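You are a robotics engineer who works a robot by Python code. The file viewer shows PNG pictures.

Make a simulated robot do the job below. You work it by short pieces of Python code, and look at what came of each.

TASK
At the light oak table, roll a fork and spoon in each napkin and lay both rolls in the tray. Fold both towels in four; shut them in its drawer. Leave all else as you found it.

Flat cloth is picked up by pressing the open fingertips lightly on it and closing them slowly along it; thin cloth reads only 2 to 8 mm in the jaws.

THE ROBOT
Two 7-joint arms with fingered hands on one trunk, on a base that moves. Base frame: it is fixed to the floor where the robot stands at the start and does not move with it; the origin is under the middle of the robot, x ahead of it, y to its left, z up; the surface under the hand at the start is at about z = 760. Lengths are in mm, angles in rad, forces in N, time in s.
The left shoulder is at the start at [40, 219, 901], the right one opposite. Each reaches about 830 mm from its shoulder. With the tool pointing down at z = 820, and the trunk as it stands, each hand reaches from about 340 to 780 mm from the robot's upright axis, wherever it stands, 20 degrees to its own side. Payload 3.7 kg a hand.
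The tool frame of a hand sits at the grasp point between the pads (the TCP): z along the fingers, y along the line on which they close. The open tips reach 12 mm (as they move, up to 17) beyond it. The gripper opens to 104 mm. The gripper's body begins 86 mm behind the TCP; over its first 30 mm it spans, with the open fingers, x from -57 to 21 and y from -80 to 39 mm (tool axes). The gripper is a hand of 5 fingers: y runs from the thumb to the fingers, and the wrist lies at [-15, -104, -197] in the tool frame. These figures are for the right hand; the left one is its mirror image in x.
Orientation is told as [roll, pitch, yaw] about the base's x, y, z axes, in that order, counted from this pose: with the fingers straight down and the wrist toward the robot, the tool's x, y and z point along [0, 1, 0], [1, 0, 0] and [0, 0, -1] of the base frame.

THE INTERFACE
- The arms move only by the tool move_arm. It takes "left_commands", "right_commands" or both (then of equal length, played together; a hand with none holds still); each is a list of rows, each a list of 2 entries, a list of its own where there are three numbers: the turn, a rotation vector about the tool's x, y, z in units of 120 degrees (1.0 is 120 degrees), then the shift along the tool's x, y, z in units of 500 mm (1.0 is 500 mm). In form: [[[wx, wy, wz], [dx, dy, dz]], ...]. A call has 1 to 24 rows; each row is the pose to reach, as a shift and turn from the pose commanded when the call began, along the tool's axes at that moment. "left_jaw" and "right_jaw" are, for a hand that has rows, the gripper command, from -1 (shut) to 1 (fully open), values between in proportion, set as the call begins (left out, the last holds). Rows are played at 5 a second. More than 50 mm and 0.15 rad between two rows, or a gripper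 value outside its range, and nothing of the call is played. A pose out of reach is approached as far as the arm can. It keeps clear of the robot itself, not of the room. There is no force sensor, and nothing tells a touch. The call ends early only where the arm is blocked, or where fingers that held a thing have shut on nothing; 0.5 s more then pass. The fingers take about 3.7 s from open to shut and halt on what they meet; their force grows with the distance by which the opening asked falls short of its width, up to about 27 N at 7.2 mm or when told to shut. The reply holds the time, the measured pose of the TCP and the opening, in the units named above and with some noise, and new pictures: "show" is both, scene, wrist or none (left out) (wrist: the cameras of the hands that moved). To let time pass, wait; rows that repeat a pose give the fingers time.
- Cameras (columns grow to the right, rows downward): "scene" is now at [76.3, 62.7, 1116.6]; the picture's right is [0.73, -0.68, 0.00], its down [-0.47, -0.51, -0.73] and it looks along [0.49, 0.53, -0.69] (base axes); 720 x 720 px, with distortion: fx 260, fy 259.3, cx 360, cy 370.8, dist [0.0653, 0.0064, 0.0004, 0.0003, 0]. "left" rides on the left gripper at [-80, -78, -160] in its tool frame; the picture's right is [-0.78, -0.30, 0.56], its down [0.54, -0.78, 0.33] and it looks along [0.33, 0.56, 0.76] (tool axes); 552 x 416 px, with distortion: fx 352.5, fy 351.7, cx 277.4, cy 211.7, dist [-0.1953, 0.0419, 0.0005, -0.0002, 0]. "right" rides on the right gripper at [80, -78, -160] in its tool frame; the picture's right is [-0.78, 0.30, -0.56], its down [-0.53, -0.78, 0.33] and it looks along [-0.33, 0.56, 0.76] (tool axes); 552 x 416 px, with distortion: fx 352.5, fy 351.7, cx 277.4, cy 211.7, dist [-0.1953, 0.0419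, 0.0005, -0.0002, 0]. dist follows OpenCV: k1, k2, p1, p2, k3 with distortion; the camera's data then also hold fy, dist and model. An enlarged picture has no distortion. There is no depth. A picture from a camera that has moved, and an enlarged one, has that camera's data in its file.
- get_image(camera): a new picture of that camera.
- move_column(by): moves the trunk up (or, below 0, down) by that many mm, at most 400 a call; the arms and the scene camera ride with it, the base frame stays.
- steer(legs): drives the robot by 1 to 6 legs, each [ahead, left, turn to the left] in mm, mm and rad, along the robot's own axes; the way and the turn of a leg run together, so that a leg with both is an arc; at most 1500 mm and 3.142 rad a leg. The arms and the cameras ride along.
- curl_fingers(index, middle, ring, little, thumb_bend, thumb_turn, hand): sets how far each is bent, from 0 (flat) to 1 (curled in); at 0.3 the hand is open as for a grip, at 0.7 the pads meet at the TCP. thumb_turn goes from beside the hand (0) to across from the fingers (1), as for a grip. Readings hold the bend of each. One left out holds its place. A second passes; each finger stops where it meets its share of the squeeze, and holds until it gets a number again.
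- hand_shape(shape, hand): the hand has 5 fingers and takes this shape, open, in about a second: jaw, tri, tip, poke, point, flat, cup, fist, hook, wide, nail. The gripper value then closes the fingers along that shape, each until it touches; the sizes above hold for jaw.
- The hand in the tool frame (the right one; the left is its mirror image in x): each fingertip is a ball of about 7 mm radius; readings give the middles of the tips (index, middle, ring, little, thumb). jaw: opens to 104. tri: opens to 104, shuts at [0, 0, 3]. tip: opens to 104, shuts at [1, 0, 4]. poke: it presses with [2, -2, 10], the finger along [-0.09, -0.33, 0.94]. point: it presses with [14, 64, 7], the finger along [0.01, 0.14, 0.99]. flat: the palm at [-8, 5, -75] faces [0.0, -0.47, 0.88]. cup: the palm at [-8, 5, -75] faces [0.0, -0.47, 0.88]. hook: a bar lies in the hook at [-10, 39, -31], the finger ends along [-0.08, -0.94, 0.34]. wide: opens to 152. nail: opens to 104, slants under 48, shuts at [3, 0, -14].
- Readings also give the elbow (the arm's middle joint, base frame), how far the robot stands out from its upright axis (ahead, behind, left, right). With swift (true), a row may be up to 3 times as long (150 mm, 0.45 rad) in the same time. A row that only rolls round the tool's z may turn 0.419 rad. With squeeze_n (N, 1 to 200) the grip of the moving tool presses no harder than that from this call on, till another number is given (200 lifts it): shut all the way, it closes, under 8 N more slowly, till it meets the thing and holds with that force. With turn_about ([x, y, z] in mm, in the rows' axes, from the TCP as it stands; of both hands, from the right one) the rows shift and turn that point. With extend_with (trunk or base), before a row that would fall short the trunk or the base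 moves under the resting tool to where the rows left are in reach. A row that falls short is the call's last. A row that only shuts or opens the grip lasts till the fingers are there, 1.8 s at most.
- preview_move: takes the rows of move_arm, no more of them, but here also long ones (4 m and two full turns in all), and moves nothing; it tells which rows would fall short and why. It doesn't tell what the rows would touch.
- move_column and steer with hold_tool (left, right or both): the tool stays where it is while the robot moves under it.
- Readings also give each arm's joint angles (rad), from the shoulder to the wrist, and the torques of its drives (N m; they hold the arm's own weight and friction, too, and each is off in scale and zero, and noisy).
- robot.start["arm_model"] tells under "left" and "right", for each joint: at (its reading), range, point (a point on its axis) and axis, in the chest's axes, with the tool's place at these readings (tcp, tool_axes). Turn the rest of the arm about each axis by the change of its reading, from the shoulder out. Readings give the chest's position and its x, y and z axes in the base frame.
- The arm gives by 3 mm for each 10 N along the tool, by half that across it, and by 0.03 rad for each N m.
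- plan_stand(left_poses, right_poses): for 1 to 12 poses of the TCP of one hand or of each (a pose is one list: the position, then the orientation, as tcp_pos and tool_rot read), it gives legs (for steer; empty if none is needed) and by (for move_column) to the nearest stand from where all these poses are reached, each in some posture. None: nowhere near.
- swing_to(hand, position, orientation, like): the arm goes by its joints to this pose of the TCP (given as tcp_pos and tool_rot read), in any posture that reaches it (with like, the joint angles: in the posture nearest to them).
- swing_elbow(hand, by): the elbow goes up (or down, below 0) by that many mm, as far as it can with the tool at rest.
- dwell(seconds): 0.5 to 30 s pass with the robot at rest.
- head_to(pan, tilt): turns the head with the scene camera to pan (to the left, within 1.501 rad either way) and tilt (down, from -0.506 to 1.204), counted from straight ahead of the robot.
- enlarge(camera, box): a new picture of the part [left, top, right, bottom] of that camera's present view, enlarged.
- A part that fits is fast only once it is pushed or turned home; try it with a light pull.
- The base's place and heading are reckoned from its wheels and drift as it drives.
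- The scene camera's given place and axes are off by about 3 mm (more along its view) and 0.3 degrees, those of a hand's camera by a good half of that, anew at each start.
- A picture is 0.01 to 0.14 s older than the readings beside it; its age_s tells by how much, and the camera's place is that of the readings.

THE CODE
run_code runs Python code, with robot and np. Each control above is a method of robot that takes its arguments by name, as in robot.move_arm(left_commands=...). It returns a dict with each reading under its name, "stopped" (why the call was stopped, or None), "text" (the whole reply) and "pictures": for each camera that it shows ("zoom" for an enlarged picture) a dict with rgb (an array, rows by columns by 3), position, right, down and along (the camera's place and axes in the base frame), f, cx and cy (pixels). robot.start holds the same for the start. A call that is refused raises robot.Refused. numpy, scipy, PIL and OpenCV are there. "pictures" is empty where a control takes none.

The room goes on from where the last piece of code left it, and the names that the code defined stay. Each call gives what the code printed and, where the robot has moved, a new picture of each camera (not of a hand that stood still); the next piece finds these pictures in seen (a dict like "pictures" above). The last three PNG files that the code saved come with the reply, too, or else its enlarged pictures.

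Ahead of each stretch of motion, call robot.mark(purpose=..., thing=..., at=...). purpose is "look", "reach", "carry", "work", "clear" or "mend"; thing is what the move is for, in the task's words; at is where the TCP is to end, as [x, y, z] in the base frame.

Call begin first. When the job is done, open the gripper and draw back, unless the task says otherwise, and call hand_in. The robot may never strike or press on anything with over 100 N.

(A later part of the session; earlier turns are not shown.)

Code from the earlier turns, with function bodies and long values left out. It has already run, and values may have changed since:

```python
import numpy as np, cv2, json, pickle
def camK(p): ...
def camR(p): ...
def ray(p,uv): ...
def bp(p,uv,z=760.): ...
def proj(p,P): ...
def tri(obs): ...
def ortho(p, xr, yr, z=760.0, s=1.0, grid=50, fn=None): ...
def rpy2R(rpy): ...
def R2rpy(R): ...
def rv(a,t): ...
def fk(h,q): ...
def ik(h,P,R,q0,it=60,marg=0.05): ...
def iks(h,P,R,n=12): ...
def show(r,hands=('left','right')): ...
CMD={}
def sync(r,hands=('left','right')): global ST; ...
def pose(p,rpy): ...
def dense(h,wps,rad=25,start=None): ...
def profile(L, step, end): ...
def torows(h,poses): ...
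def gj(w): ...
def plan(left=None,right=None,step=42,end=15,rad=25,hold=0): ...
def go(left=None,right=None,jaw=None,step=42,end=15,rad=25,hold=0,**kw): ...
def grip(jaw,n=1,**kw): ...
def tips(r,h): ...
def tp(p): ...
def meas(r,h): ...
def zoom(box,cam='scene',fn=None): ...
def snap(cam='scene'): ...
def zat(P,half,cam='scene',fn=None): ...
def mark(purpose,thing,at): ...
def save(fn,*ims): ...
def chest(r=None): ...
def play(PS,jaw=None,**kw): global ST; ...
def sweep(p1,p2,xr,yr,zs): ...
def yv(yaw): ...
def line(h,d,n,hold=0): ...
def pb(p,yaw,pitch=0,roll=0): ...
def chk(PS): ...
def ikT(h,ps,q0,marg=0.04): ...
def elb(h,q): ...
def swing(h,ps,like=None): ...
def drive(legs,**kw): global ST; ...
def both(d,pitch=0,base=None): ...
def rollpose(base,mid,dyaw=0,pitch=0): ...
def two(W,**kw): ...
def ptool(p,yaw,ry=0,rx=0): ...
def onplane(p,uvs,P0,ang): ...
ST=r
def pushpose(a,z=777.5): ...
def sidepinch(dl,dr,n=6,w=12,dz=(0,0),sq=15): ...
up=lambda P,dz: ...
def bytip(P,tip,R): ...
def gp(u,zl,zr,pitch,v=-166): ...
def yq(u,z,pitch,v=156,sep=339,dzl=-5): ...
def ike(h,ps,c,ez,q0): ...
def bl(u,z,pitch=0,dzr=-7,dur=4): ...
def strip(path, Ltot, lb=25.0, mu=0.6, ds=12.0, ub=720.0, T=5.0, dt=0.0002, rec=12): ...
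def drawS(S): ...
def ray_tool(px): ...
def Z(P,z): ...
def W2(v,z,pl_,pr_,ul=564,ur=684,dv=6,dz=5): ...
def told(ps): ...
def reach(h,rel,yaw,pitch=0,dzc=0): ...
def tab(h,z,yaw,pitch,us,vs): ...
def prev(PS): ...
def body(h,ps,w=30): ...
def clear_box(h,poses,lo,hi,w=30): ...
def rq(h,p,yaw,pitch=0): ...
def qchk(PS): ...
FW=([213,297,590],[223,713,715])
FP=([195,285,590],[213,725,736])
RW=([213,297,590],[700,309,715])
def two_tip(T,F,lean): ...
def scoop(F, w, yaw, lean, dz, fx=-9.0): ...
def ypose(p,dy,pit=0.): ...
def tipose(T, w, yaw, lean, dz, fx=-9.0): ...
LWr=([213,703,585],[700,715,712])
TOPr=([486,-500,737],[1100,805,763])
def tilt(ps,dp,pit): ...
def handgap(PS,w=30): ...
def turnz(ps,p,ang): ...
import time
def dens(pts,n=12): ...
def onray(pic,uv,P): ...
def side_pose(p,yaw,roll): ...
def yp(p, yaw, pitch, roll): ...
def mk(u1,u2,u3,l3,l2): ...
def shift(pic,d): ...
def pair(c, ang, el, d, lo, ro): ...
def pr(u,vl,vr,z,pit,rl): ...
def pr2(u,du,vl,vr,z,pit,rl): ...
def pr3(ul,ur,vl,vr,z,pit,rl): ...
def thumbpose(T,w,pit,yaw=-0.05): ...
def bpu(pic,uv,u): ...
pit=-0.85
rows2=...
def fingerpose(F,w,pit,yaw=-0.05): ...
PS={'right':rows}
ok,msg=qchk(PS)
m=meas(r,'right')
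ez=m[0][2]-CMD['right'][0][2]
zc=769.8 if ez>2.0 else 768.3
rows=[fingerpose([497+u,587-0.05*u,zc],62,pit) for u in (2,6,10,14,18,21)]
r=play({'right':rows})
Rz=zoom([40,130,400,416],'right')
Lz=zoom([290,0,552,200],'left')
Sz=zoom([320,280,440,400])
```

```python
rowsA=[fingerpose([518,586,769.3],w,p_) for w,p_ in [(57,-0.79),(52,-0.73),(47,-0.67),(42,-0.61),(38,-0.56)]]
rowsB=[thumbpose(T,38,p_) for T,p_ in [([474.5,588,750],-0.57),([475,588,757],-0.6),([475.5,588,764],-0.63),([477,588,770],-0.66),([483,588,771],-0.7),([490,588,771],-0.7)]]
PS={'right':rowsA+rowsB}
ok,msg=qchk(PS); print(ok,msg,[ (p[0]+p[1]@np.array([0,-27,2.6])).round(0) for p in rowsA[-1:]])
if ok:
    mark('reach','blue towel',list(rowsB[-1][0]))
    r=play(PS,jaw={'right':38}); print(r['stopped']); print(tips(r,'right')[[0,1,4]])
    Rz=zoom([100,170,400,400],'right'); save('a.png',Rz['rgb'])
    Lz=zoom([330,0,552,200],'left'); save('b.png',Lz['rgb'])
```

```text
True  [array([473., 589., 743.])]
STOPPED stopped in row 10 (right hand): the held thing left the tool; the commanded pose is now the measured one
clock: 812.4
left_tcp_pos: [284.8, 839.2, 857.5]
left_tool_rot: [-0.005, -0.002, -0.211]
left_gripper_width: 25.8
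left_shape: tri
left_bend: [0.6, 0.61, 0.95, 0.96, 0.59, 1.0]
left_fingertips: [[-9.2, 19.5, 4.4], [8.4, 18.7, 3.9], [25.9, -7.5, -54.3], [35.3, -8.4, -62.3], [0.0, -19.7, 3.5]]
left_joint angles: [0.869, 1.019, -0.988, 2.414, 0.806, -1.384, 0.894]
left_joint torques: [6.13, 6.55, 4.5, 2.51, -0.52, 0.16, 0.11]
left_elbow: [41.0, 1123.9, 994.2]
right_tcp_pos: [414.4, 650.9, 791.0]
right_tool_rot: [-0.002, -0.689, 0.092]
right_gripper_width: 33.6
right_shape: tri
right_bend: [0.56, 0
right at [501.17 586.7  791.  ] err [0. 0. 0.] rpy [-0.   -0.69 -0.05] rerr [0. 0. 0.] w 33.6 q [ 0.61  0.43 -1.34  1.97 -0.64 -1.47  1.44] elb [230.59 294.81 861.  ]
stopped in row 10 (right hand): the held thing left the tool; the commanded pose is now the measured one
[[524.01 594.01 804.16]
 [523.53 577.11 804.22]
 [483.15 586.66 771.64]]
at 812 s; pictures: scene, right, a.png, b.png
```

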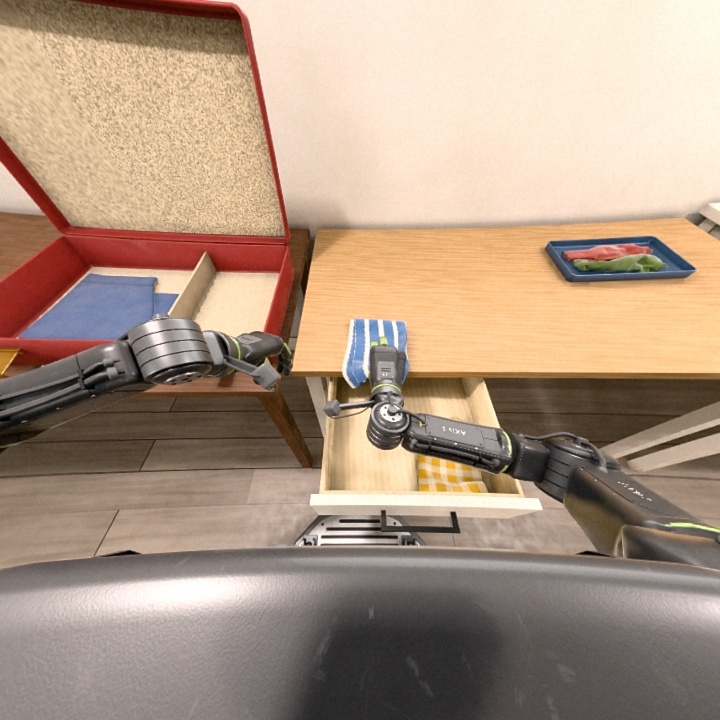

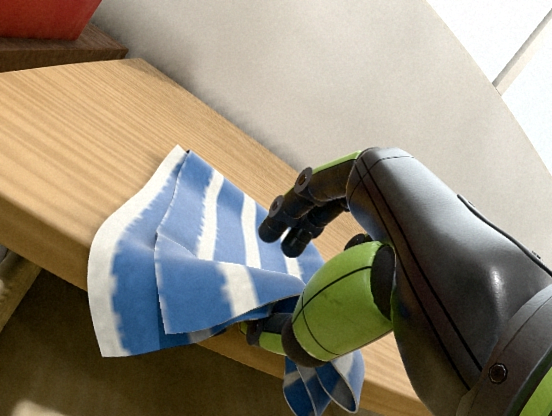

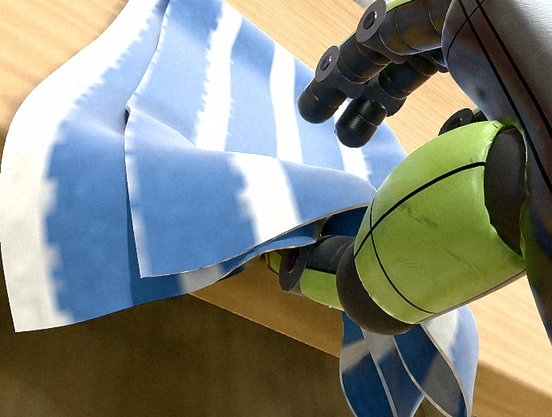

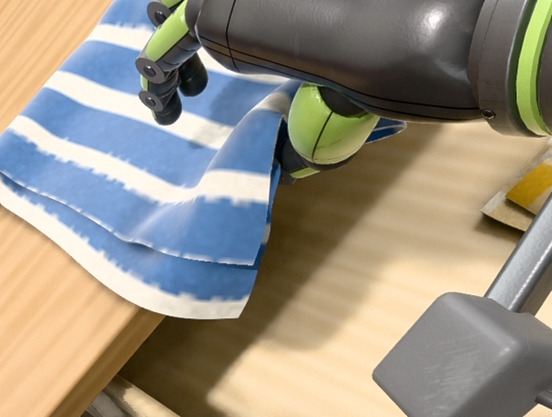

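```python
rows=[thumbpose([482-0.5*i,587,771.5],w,-0.69) for i,w in enumerate([29,23,18,12,7,3,3])]
mark('reach','blue towel',list(rows[-1][0]))
r=play({'right':rows},jaw={'right':0},squeeze_n=20); print(r['stopped']); print(tips(r,'right')[[0,1,4]])
Rz=zoom([100,170,400,416],'right'); save('a.png',Rz['rgb'])
Lz=zoom([330,0,552,200],'left'); save('b.png',Lz['rgb'])
Sz=zoom([320,280,440,400]); save('c.png',Sz['rgb'])
```

```text
right at [484.83 586.08 779.4 ] err [ 0.16 -0.64 -0.15] rpy [ 0.   -0.69 -0.05] rerr [0. 1. 1.] w 0.0 q [ 0.56  0.43 -1.36  1.99 -0.68 -1.49  1.45] elb [219.09 293.4  854.  ]
None
[[490.27 594.92 778.99]
 [491.44 578.05 779.08]
 [478.7  586.28 768.13]]
at 815 s; pictures: scene, right, a.png, b.png, c.png
```

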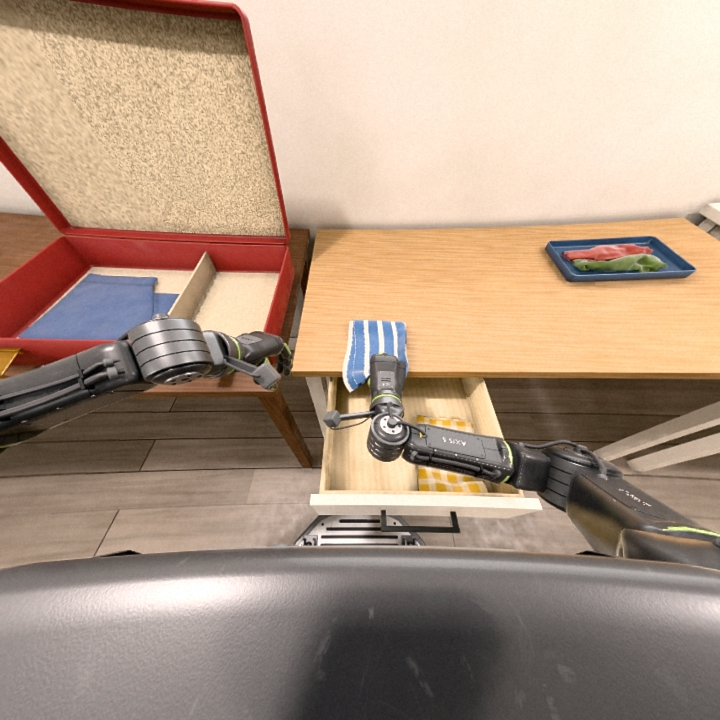

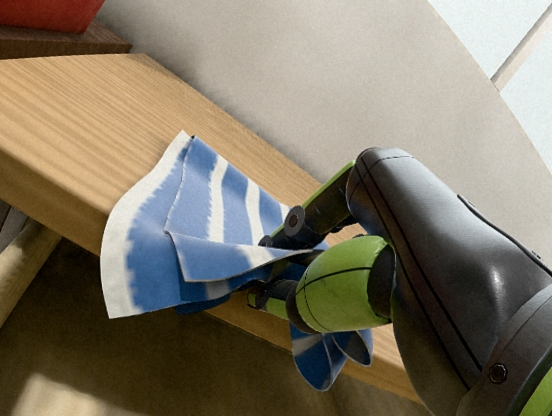

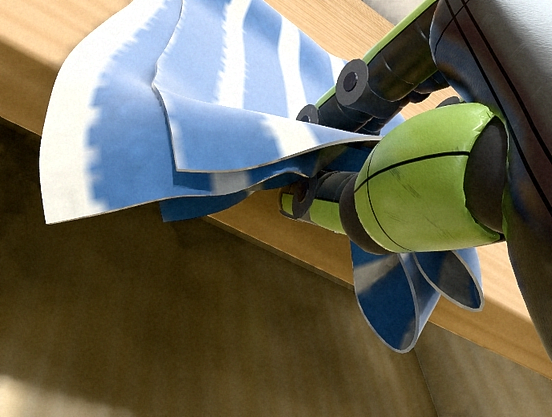

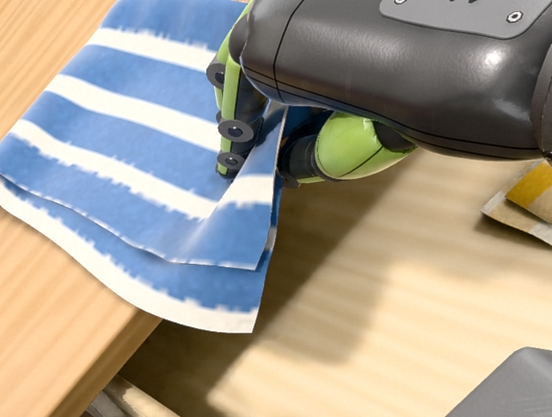

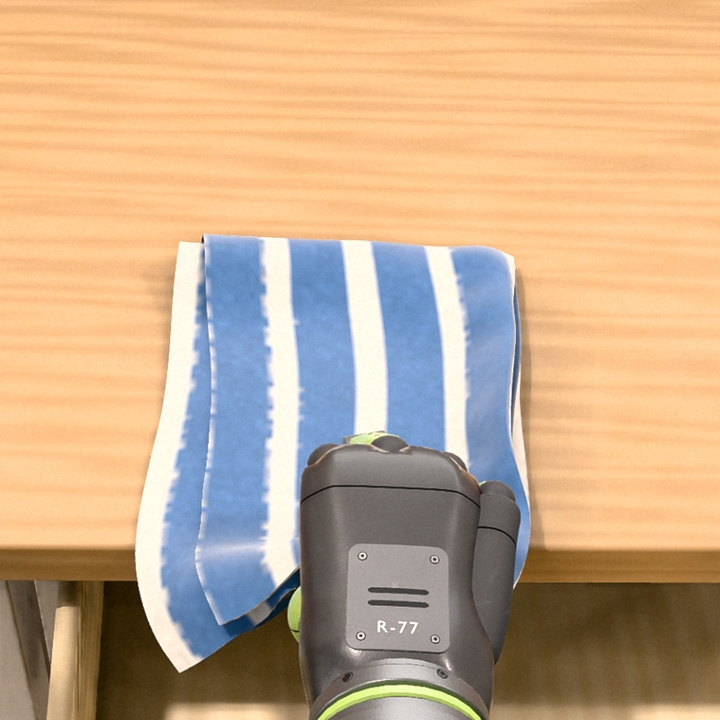

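```python
Wp=[yp([455,588,782],-0.03,-0.35,0), yp([410,590,770],0,-0.08,0), yp([360,592,725],0,0.02,0), yp([322,593,685],0,0.08,0), yp([312,593,648],0,0.1,0), yp([298,593,630],0,0.12,0)]
PS=plan(right=Wp,step=16,end=6,rad=15)
n=len(PS['right'])
ok,msg=qchk(PS); print(n,ok,msg,handgap({'left':[CMD['left']]*n,'right':PS['right']},w=0))
for nm,B in [('FW',FW),('FP',FP),('LWr',LWr),('RW',RW)]:
    print(nm, clear_box('right',PS['right'],*B,w=40))
good=ok and min(min(clear_box('right',PS['right'],*B,w=40).values()) for B in (FW,FP,LWr,RW))>=5
if good:
    mark('carry','blue towel',[298,593,630])
    r=play(PS); print(r['stopped']); print(tips(r,'right')[[0,1,4]])
    Sz=zoom([320,370,490,510]); save('c.png',Sz['rgb'])
    Lz=snap('left'); save('b.png',Lz['rgb'])
```

```text
25 True  63
FW {'ftip': 94, 'pip': 123, 'knuck': 113, 'curl': 65, 'ttip': 41, 'tbase': 15, 'wrist': 73, 'cam': 55}
FP {'ftip': 104, 'pip': 133, 'knuck': 123, 'curl': 75, 'ttip': 51, 'tbase': 23, 'wrist': 52, 'cam': 38}
LWr {'ftip': 94, 'pip': 91, 'knuck': 85, 'curl': 137, 'ttip': 103, 'tbase': 90, 'wrist': 128, 'cam': 61}
RW {'ftip': 267, 'pip': 265, 'knuck': 225, 'curl': 228, 'ttip': 275, 'tbase': 267, 'wrist': 246, 'cam': 343}
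right at [297.66 592.97 630.1 ] err [-0.34 -0.03  0.1 ] rpy [ 0.    0.11 -0.  ] rerr [-0. -7. -2.] w 0.0 q [ 0.3   0.43 -1.31  2.05 -0.12 -1.57  1.34] elb [150.29 291.78 822.  ]
None
[[298.17 604.46 626.42]
 [301.96 584.16 624.68]
 [286.19 591.99 627.48]]
at 822 s; pictures: scene, right, c.png, b.png
```

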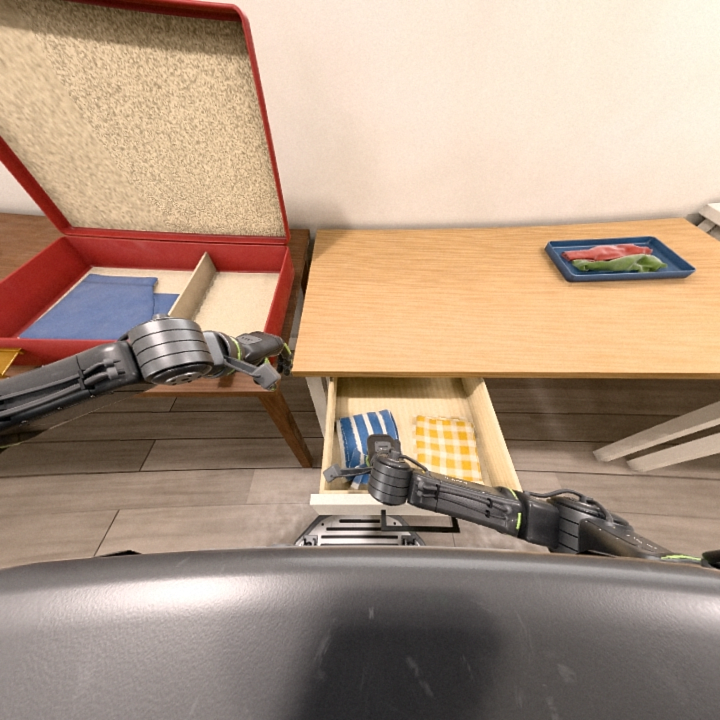

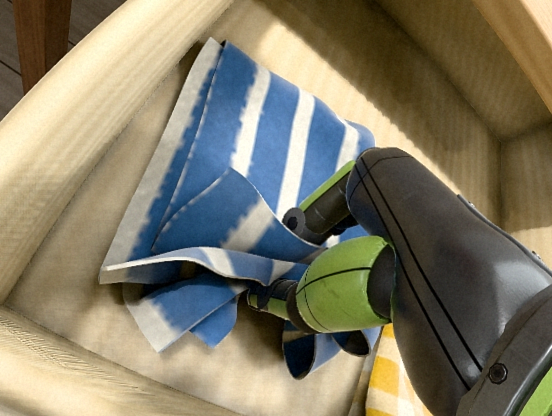

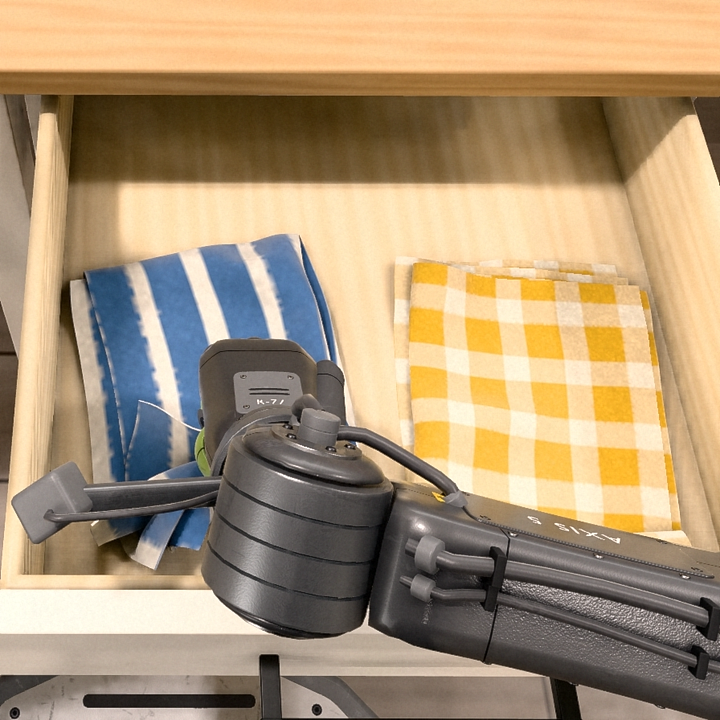

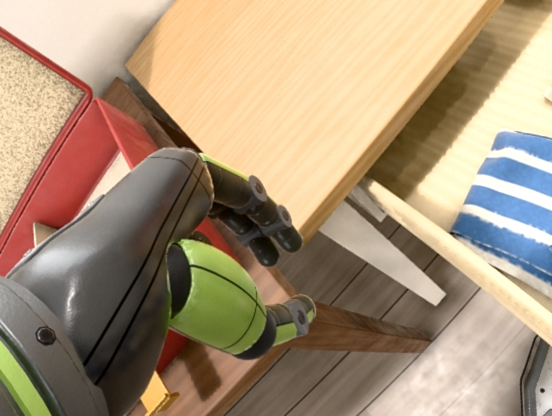

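```python
rows=[fingerpose(F,w,p_,0.0) for F,w,p_ in [([301,594,626],3,0.12),([298,595,628],8,0.17),([294,596,630],14,0.23),([289,597,632],20,0.29),([284,598,633],25,0.34),([280,599,634],30,0.38),([278,600,636],30,0.4),([279,600,646],30,0.4),([283,599,665],30,0.38)]]
for nm,B in [('FW',FW),('FP',FP),('LWr',LWr)]:
    print(nm, clear_box('right',rows,*B,w=30))
up=[rows[-1], yp([290,590,720],0,0.3,0), yp([325,540,790],0,0.1,0), yp([350,440,820],0.1,0.0,0)]
ok,msg=qchk({'right':rows+up[1:]}); print(ok,msg)
```

```text
FW {'ftip': 48, 'pip': 87, 'knuck': 98, 'curl': 44, 'ttip': 8, 'tbase': 5, 'wrist': 74, 'cam': 55}
FP {'ftip': 58, 'pip': 97, 'knuck': 107, 'curl': 54, 'ttip': 18, 'tbase': 9, 'wrist': 53, 'cam': 37}
LWr {'ftip': 86, 'pip': 83, 'knuck': 77, 'curl': 129, 'ttip': 95, 'tbase': 87, 'wrist': 127, 'cam': 62}
False right hand would fall short: row 12 (row 12: joint 4 at its end (1 is at the shoulder); short by 78.0 mm and 0.105 rad; the last pose is in reach with
at 823 s; pictures: scene
```

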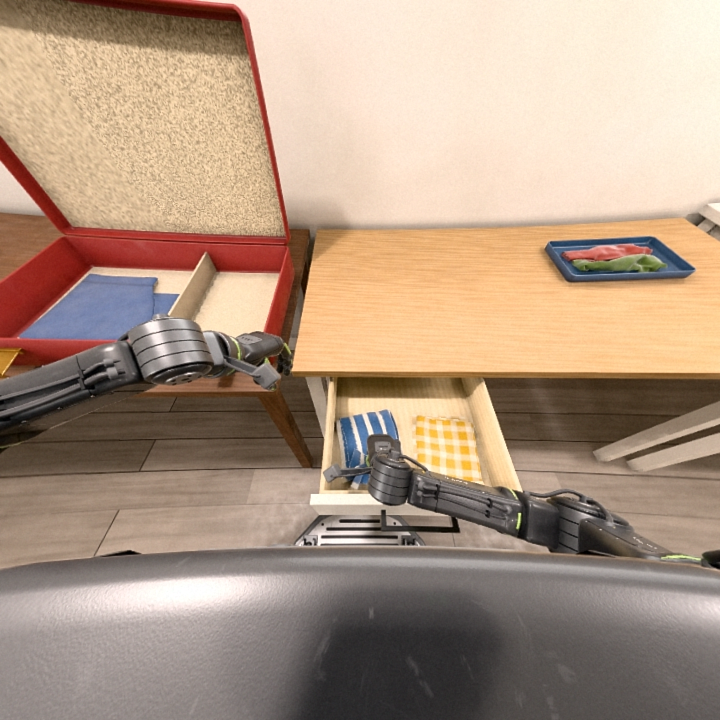

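```python
rows2=[(p+np.array([2,0,0]),R_) for p,R_ in rows[3:]]
PS={'right':rows[:3]+rows2+[yp([280,595,690],0,0.36,0),yp([292,590,715],0,0.3,0)]}
ok,msg=qchk(PS); print(ok,msg,clear_box('right',PS['right'],*FW,w=30))
if ok:
    mark('clear','blue towel',[292,590,715])
    r=play(PS,jaw={'right':30},squeeze_n=200); print(r['stopped'])
    time.sleep(0.8)
    Sz=zoom([320,370,490,510]); save('c.png',Sz['rgb'])
```

```text
True  {'ftip': 50, 'pip': 89, 'knuck': 100, 'curl': 46, 'ttip': 10, 'tbase': 7, 'wrist': 74, 'cam': 55}
right at [291.72 589.56 714.4 ] err [-0.28 -0.44 -0.6 ] rpy [ 0.   0.3 -0. ] rerr [ 2. -3. -2.] w 29.1 q [ 0.43  0.39 -1.15  2.23  0.24 -1.9   1.26] elb [189.55 304.53 832.  ]
None
at 826 s; pictures: scene, right, c.png
```

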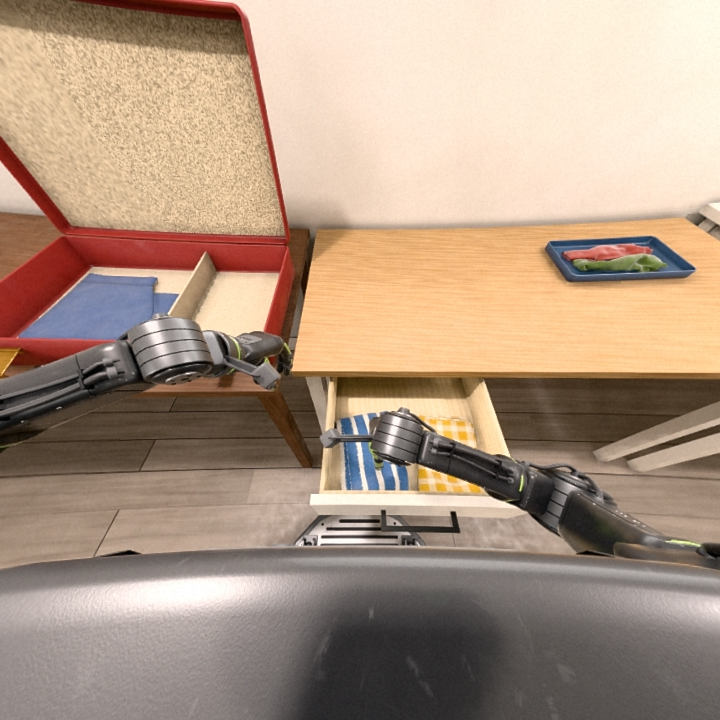

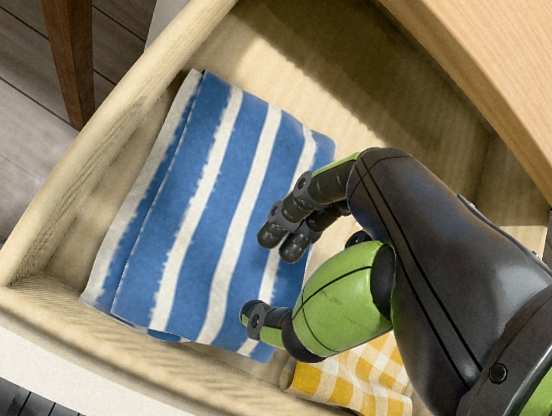

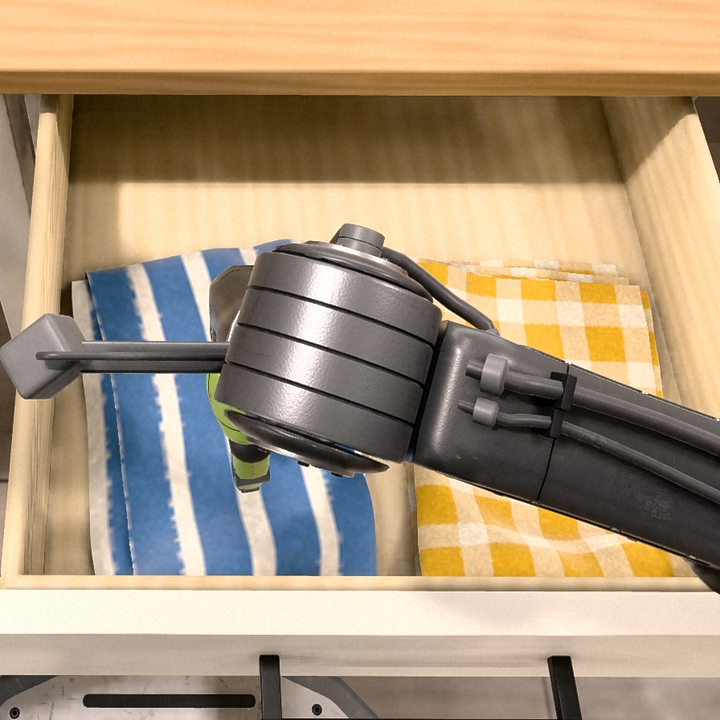

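```python
Rp=snap('right')
Rz=zoom([60,220,320,400],'right'); save('a.png',Rz['rgb'])
o=ortho(Rp,(200,500),(440,720),z=616,s=2.2,grid=25,fn='b.png')
Sz=zoom([360,490,480,560]); save('c.png',Sz['rgb'])
print(chest()[0], ST['robot x, y, heading'], ST['stands out'])
print([bp(Sz,p,z=665).round(0) for p in [(130,355),(590,370)]])
```

```text
[  15.85  627.02 1101.4 ] [-72.2, 622.9, 0.144] [450.0, 380.0, 550.0, 390.0]
[array([172., 582., 665.]), array([169., 423., 665.])]
at 826 s; pictures: a.png, b.png, c.png
```

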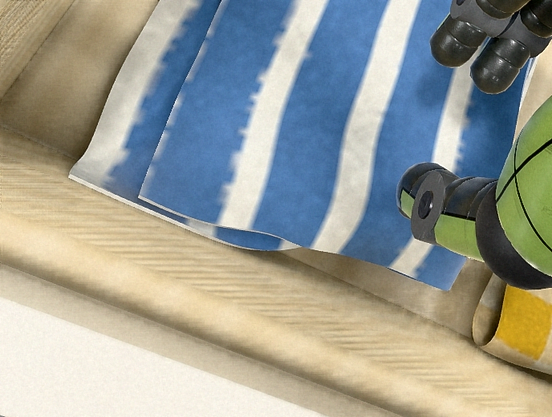

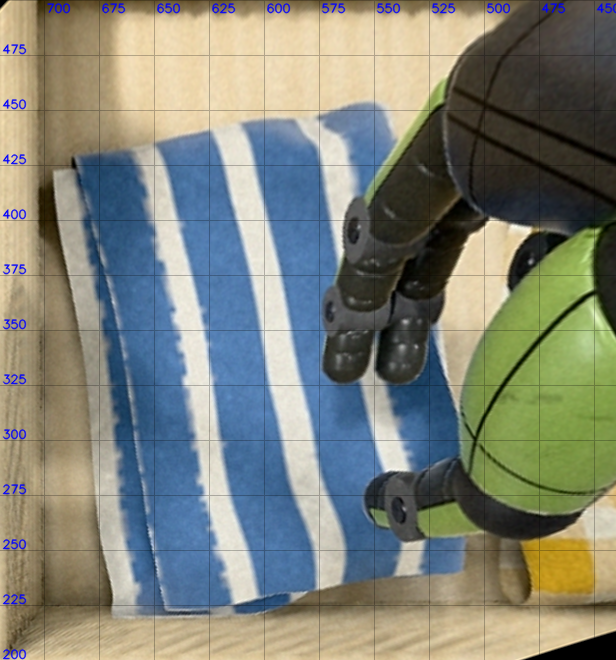

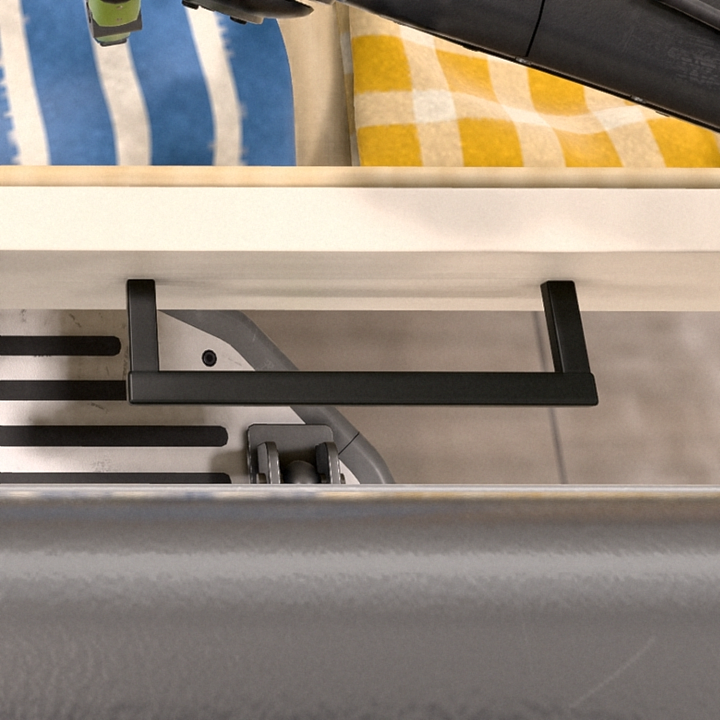

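```python
import os,glob
print(os.getcwd()); fs=sorted(glob.glob('*.png'),key=os.path.getmtime); print(len(fs),fs[:5],fs[-5:])
print([f for f in fs if f[:3] in ('147','148')])
for back in (0,40,80,120):
    ps=[told(pb([128+back,503,690],0,-0.68)),told(pb([168+back,503,658],0,-0.68)),told(pb([470+back,503,658],0,-0.68))]
    r=robot.plan_stand(right_poses=ps); print(back,r['text'][:200])
```

```text
/workdir/runs/start0
12 ['z0.png', 'z1.png', 'o1.png', 'o2.png', 'o0.png'] ['sim.png', 'o.png', 'a.png', 'b.png', 'c.png']
[]
0 legs: [[-75.0, 0.0, 0.0]]
by: 0.0
40 legs: [[0.0, 75.0, 0.0]]
by: 0.0
80 legs: []
by: 0.0
120 legs: []
by: 0.0
at 826 s; pictures: scene
```

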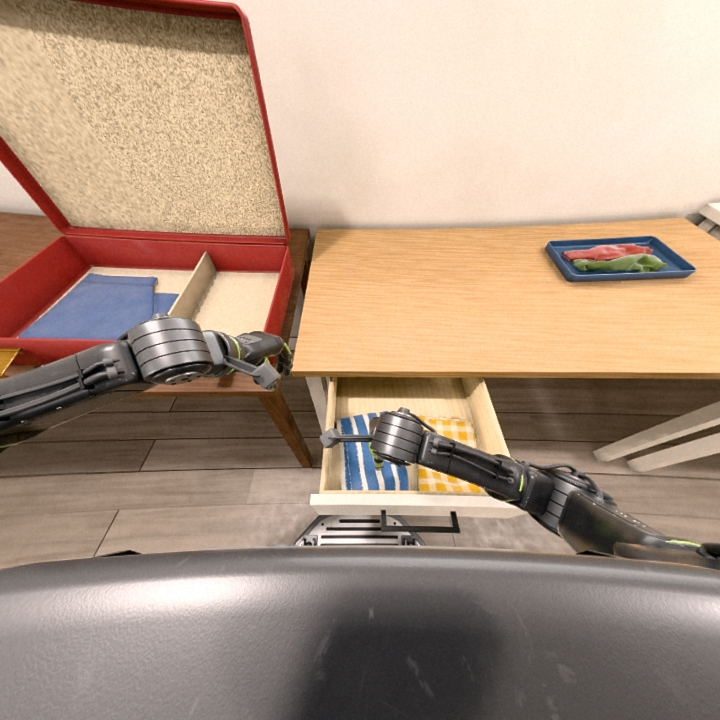

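```python
mark('clear','blue towel',[292,590,815])
r=robot.move_column(by=100); sync(r); print(r['stopped'], chest()[0], CMD['right'][0])
mark('reach','drawer',[172,590,815])
r=drive([[-120,0,0]]); sync(ST); print(ST['stopped'], chest()[0], CMD['right'][0], CMD['left'][0])
Sz=zoom([320,330,500,500]); save('c.png',Sz['rgb'])
```

```text
None [  16.86  626.98 1202.2 ] [292.44 589.66 813.6 ]
None base [-102.37  623.69    0.  ] hd -0.0010000000000000009 chest [-101.88  626.45 1202.1 ] {'left': array([-0.82,  4.04,  0.6 ]), 'right': array([-0.2 ,  3.66,  0.6 ])} 25.8 29.1
None [-101.88  626.45 1202.1 ] [174.16 588.76 814.2 ] [281.13 790.3  957.9 ]
at 829 s; pictures: scene, right, left, c.png
```

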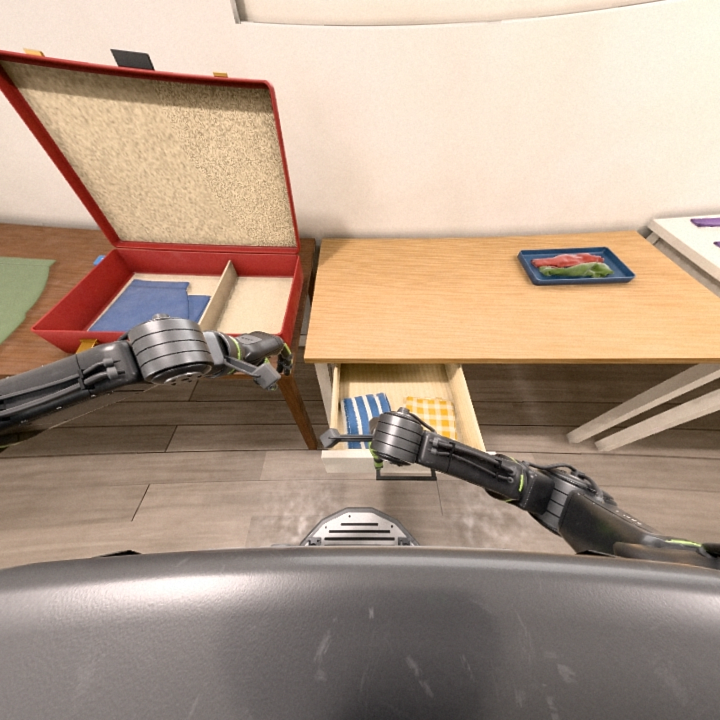

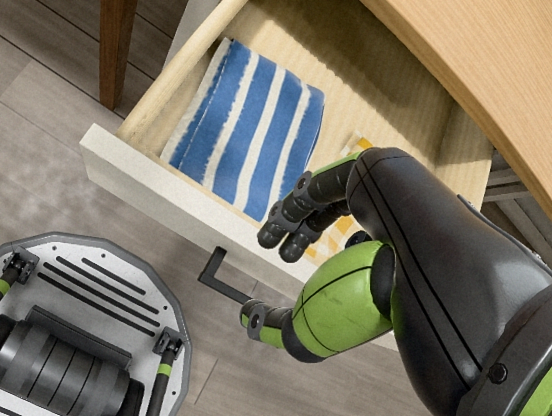

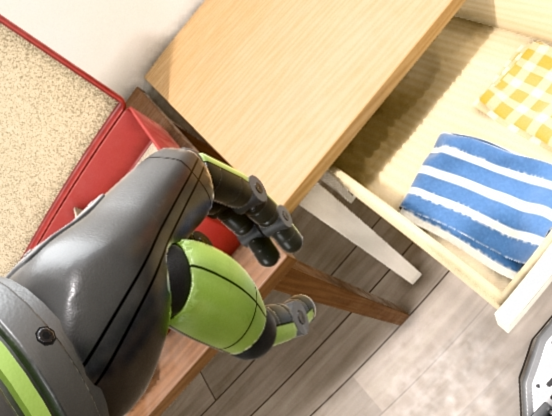

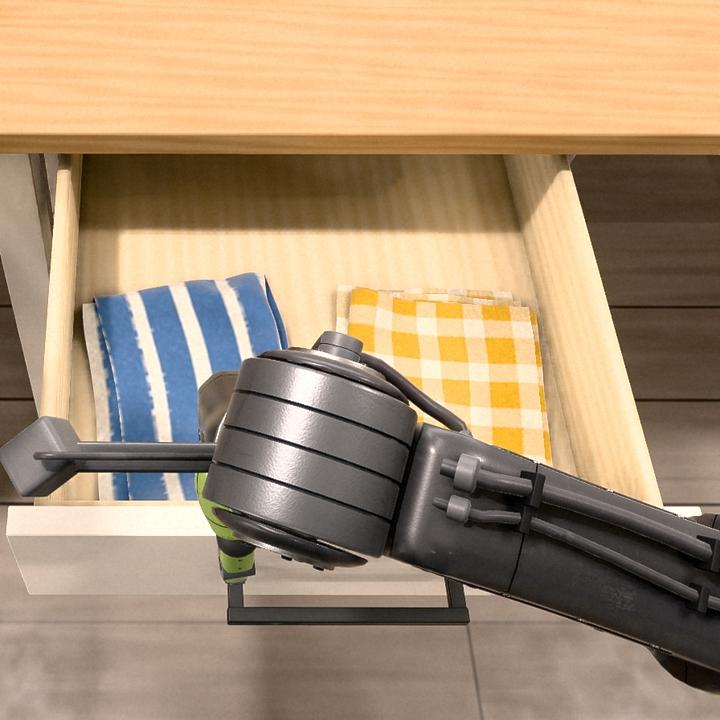

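```python
R5=snap('right'); R5z=zoom([180,230,280,320],'right')
print([bp(Sz,p,z=669.5).round(0) for p in [(228,608),(228,621),(468,608),(468,621)]])
G=pb([167,503,658],0,-0.68); pre=(G[0]-G[1][:,2]*48,G[1])
Wp=[pb([150,560,775],0,0.0), pb([135,515,725],0,-0.5), pre]
PS=plan(right=Wp,step=22,end=8)
n=len(PS['right']); ok,msg=qchk(PS); print(n,ok,msg,pre[0])
print(FP, clear_box('right',PS['right'],*FP,w=30), clear_box('right',PS['right'],[158,422,659],[195,585,670],w=30))
P2=plan(right=Wp+[G,pb([470,503,658],0,-0.68)],step=30); print(qchk(P2))
if ok:
    mark('reach','drawer',list(pre[0]))
    r=play(PS,jaw={'right':30}); print(r['stopped'])
    R6=snap('right'); save('a.png',R5z['rgb'])
    Sz=zoom([320,360,480,500]); save('c.png',Sz['rgb'])
```

```text
[array([169., 583., 670.]), array([161., 583., 670.]), array([170., 424., 670.]), array([161., 425., 670.])]
15 True  [136.82 503.   695.32]
([195, 285, 590], [213, 725, 736]) {'ftip': 27, 'pip': 42, 'knuck': 92, 'curl': 71, 'ttip': 66, 'tbase': 121, 'wrist': 217, 'cam': 192} {'ftip': 29, 'pip': 79, 'knuck': 121, 'curl': 86, 'ttip': 31, 'tbase': 99, 'wrist': 203, 'cam': 178}
(True, '')
right at [136.04 502.43 695.4 ] err [-0.78 -0.57  0.08] rpy [-0.   -0.68  0.  ] rerr [-2. -2. -0.] w 29.1 q [ 0.07  0.62 -1.68  1.72 -1.31 -1.54  2.05] elb [-46.41 236.79 934.9 ]
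None
at 833 s; pictures: scene, right, a.png, c.png
```

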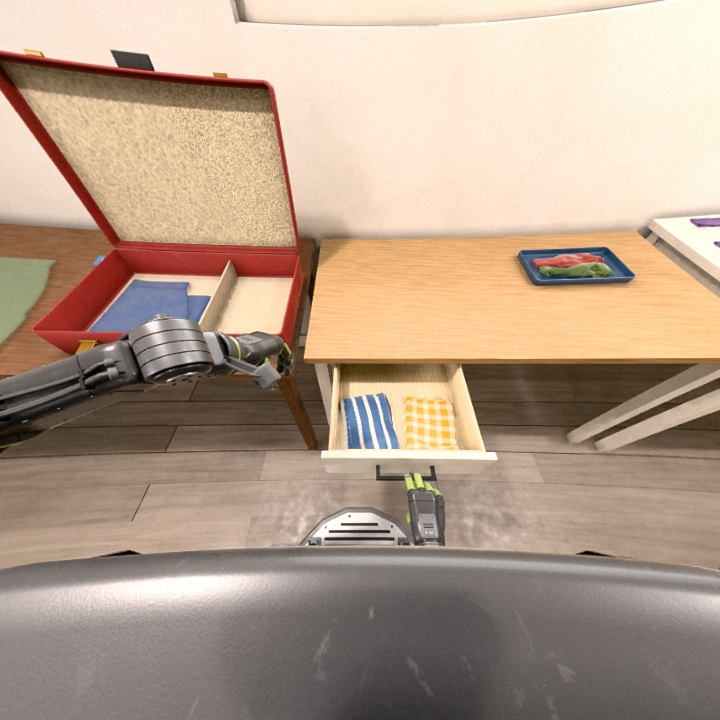

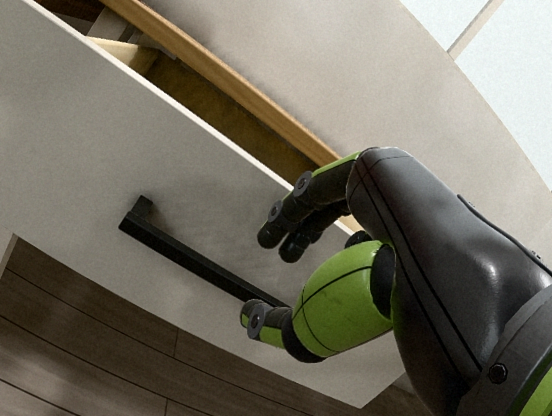

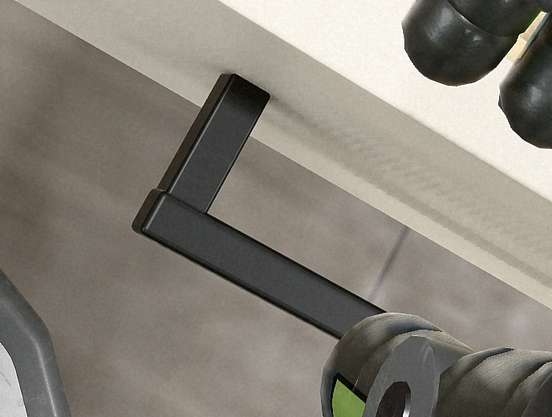

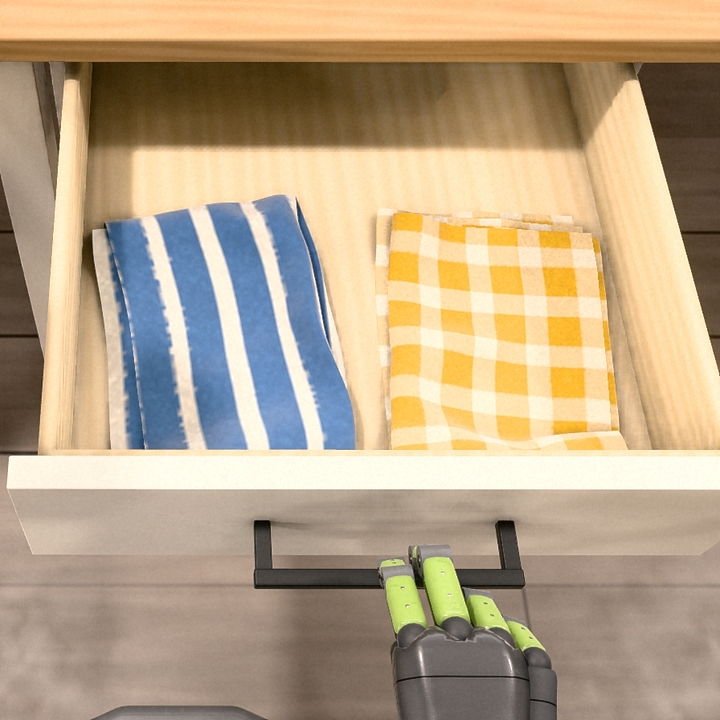

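```python
R6z=zoom([105,180,185,250],'right'); save('a.png',R6z['rgb'])
print(tri([(R5z,(146,233)),(R6,(126,215))]))
```

```text
(array([159.59, 583.61, 670.55]), [0.11128832698450661, 0.11128832698442927])
at 833 s; pictures: a.png
```

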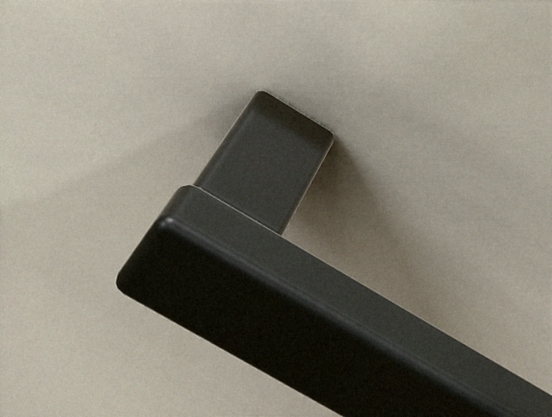

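```python
G=pb([167.5,503,658.5],0,-0.68)
PS=plan(right=[G],step=14,end=6)
mark('reach','drawer',list(G[0]))
if qchk(PS)[0]:
    r=play(PS); print(r['stopped'])
    if not r['stopped']:
        r=grip({'right':0},squeeze_n=200); print(r['stopped'], r['right_gripper_width'])
        if 5<r['right_gripper_width']<18:
            us=[170,175,183,194,208,225,244,264,284,304,324,344,364,384,402,418,432,443,451,456]
            PS={'right':[pb([u,503,658.5],0,-0.68) for u in us]}
            ok,msg=qchk(PS); print(ok,msg,clear_box('right',PS['right'],*TOPr,w=12))
            if ok:
                mark('work','drawer',[468,503,658.5])
                r=play(PS); print(r['stopped'], r['right_joint torques'])
```

```text
right at [166.05 502.55 658.8 ] err [-1.45 -0.45  0.3 ] rpy [-0.   -0.68  0.  ] rerr [-2. -2. -1.] w 28.8 q [ 0.12  0.56 -1.67  1.55 -1.27 -1.48  2.15] elb [-30.73 254.88 924.7 ]
None
right at [169.49 503.27 654.2 ] err [ 1.99  0.27 -4.3 ] rpy [-0.   -0.68  0.  ] rerr [-4.  3.  2.] w 2.5 q [ 0.12  0.56 -1.67  1.54 -1.26 -1.46  2.15] elb [-29.38 256.61 923.8 ]
None 2.5
at 836 s; pictures: scene, right
```

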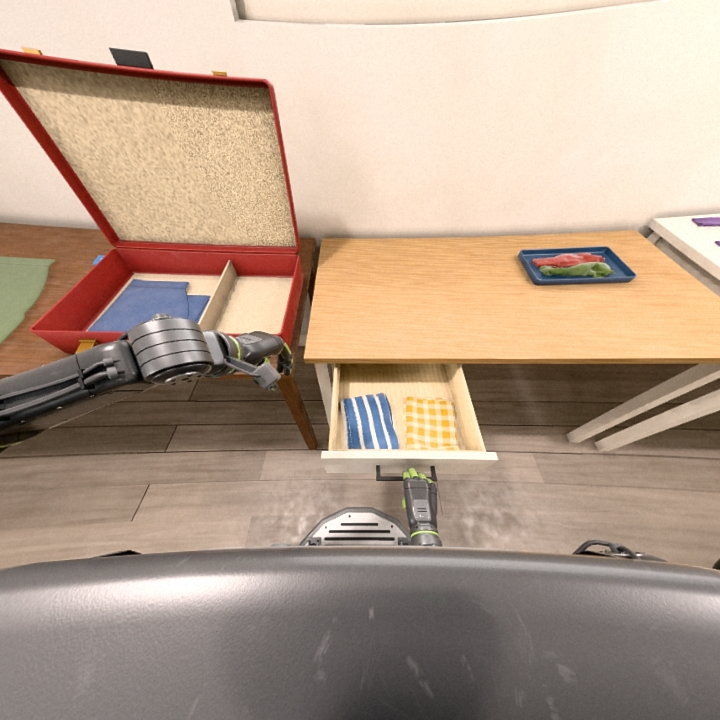

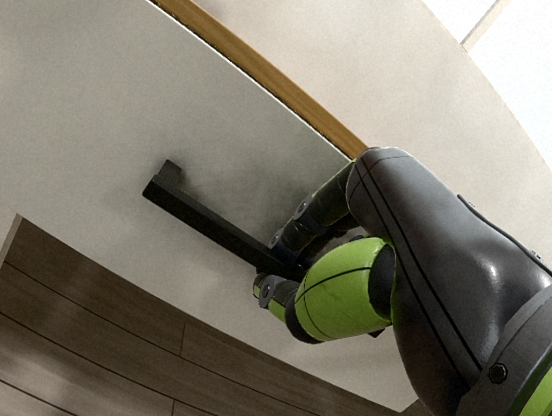

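```python
us=[172,177,185,196,210,227,246,266,286,306,326,346,366,386,404,420,434,445,453,458]
PS={'right':[pb([u,503,655],0,-0.68) for u in us]}
ok,msg=qchk(PS); print(ok,msg,clear_box('right',PS['right'],*TOPr,w=12))
print(ST['right_joint torques'])
if ok:
    mark('work','drawer',[470,503,655])
    r=play(PS); print(r['stopped'], r['right_joint torques'])
    Sz=zoom([310,320,490,420]); save('c.png',Sz['rgb'])
```

```text
True  {'ftip': 71, 'pip': 25, 'knuck': 44, 'curl': 41, 'ttip': 92, 'tbase': 111, 'wrist': 183, 'cam': 159}
[1.67, 3.23, 0.9, 5.67, -2.43, -2.01, 0.11]
right at [453.62 503.63 650.  ] err [-4.38  0.63 -5.  ] rpy [-0.   -0.68  0.01] rerr [-3.  1.  5.] w 0.0 q [ 0.56  0.3  -1.5   0.93 -1.04 -0.9   2.3 ] elb [103.08 330.85 942.1 ]
None [19.38, 1.57, 6.9, 3.44, -1.87, -2.09, 0.1]
at 841 s; pictures: scene, right, c.png
```

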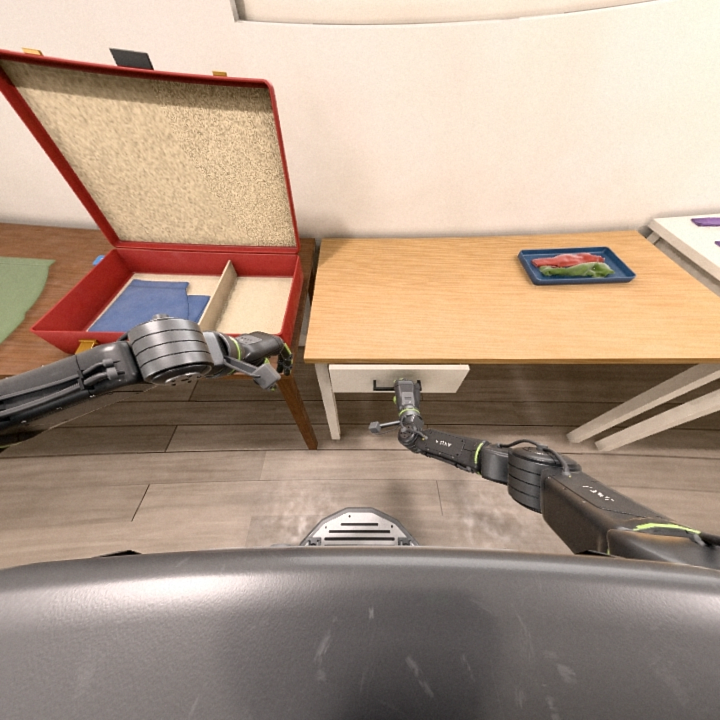

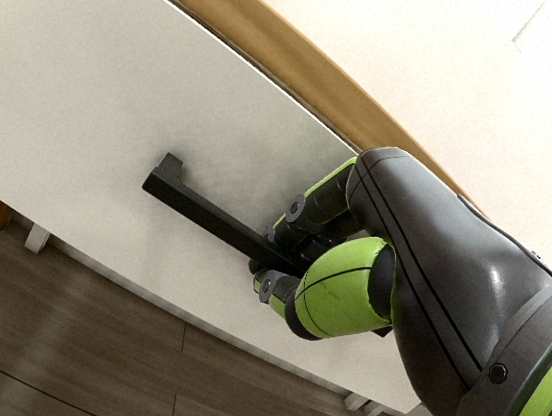

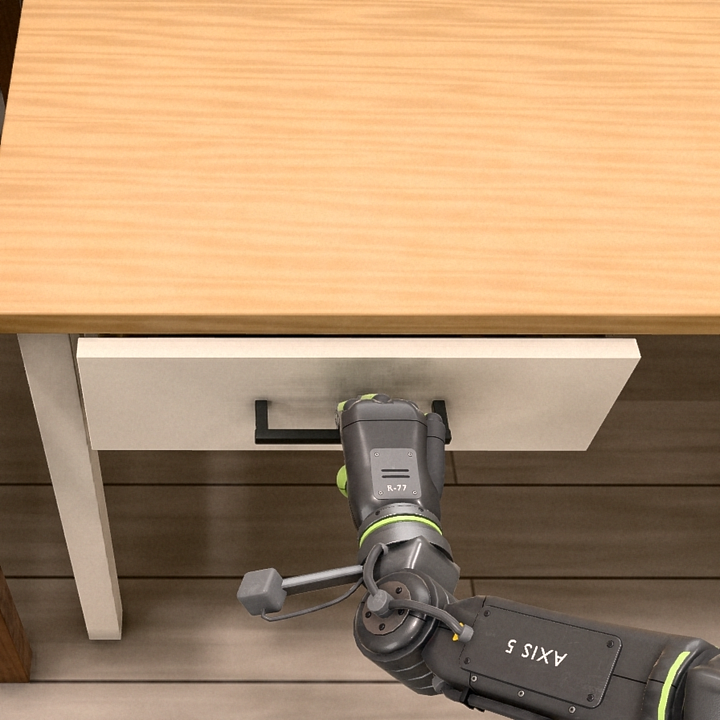

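```python
print([bp(Sz,p,z=669.5).round(0) for p in [(256,430),(256,439)]], [bp(Sz,p,z=736).round(0) for p in [(78,357),(78,339)]])
R7=snap('right'); print(bp(R7,(151,176),z=667.5))
def push(us):
    r=play({'right':[pb([u,503,653],0,-0.68) for u in us]})
    return meas(r,'right')[0][0], r
u1,r=push([464,470,475,478]); print(u1,r['stopped'],r['right_joint torques'])
Sz=zoom([310,320,490,420]); save('c.png',Sz['rgb'])
```

```text
[array([448., 583., 670.]), array([439., 583., 670.])] [array([473., 724., 736.]), array([490., 725., 736.])]
[440.2  584.75 667.5 ]
right at [476.02 503.5  649.4 ] err [-1.98  0.5  -3.6 ] rpy [-0.01 -0.68  0.01] rerr [-4. -1.  4.] w 0.0 q [ 0.59  0.25 -1.5   0.81 -1.06 -0.85  2.35] elb [113.82 347.62 944.9 ]
476.0174958548824 None [17.24, 1.19, 5.1, 2.54, -1.33, -1.61, 0.09]
at 842 s; pictures: scene, right, c.png
```

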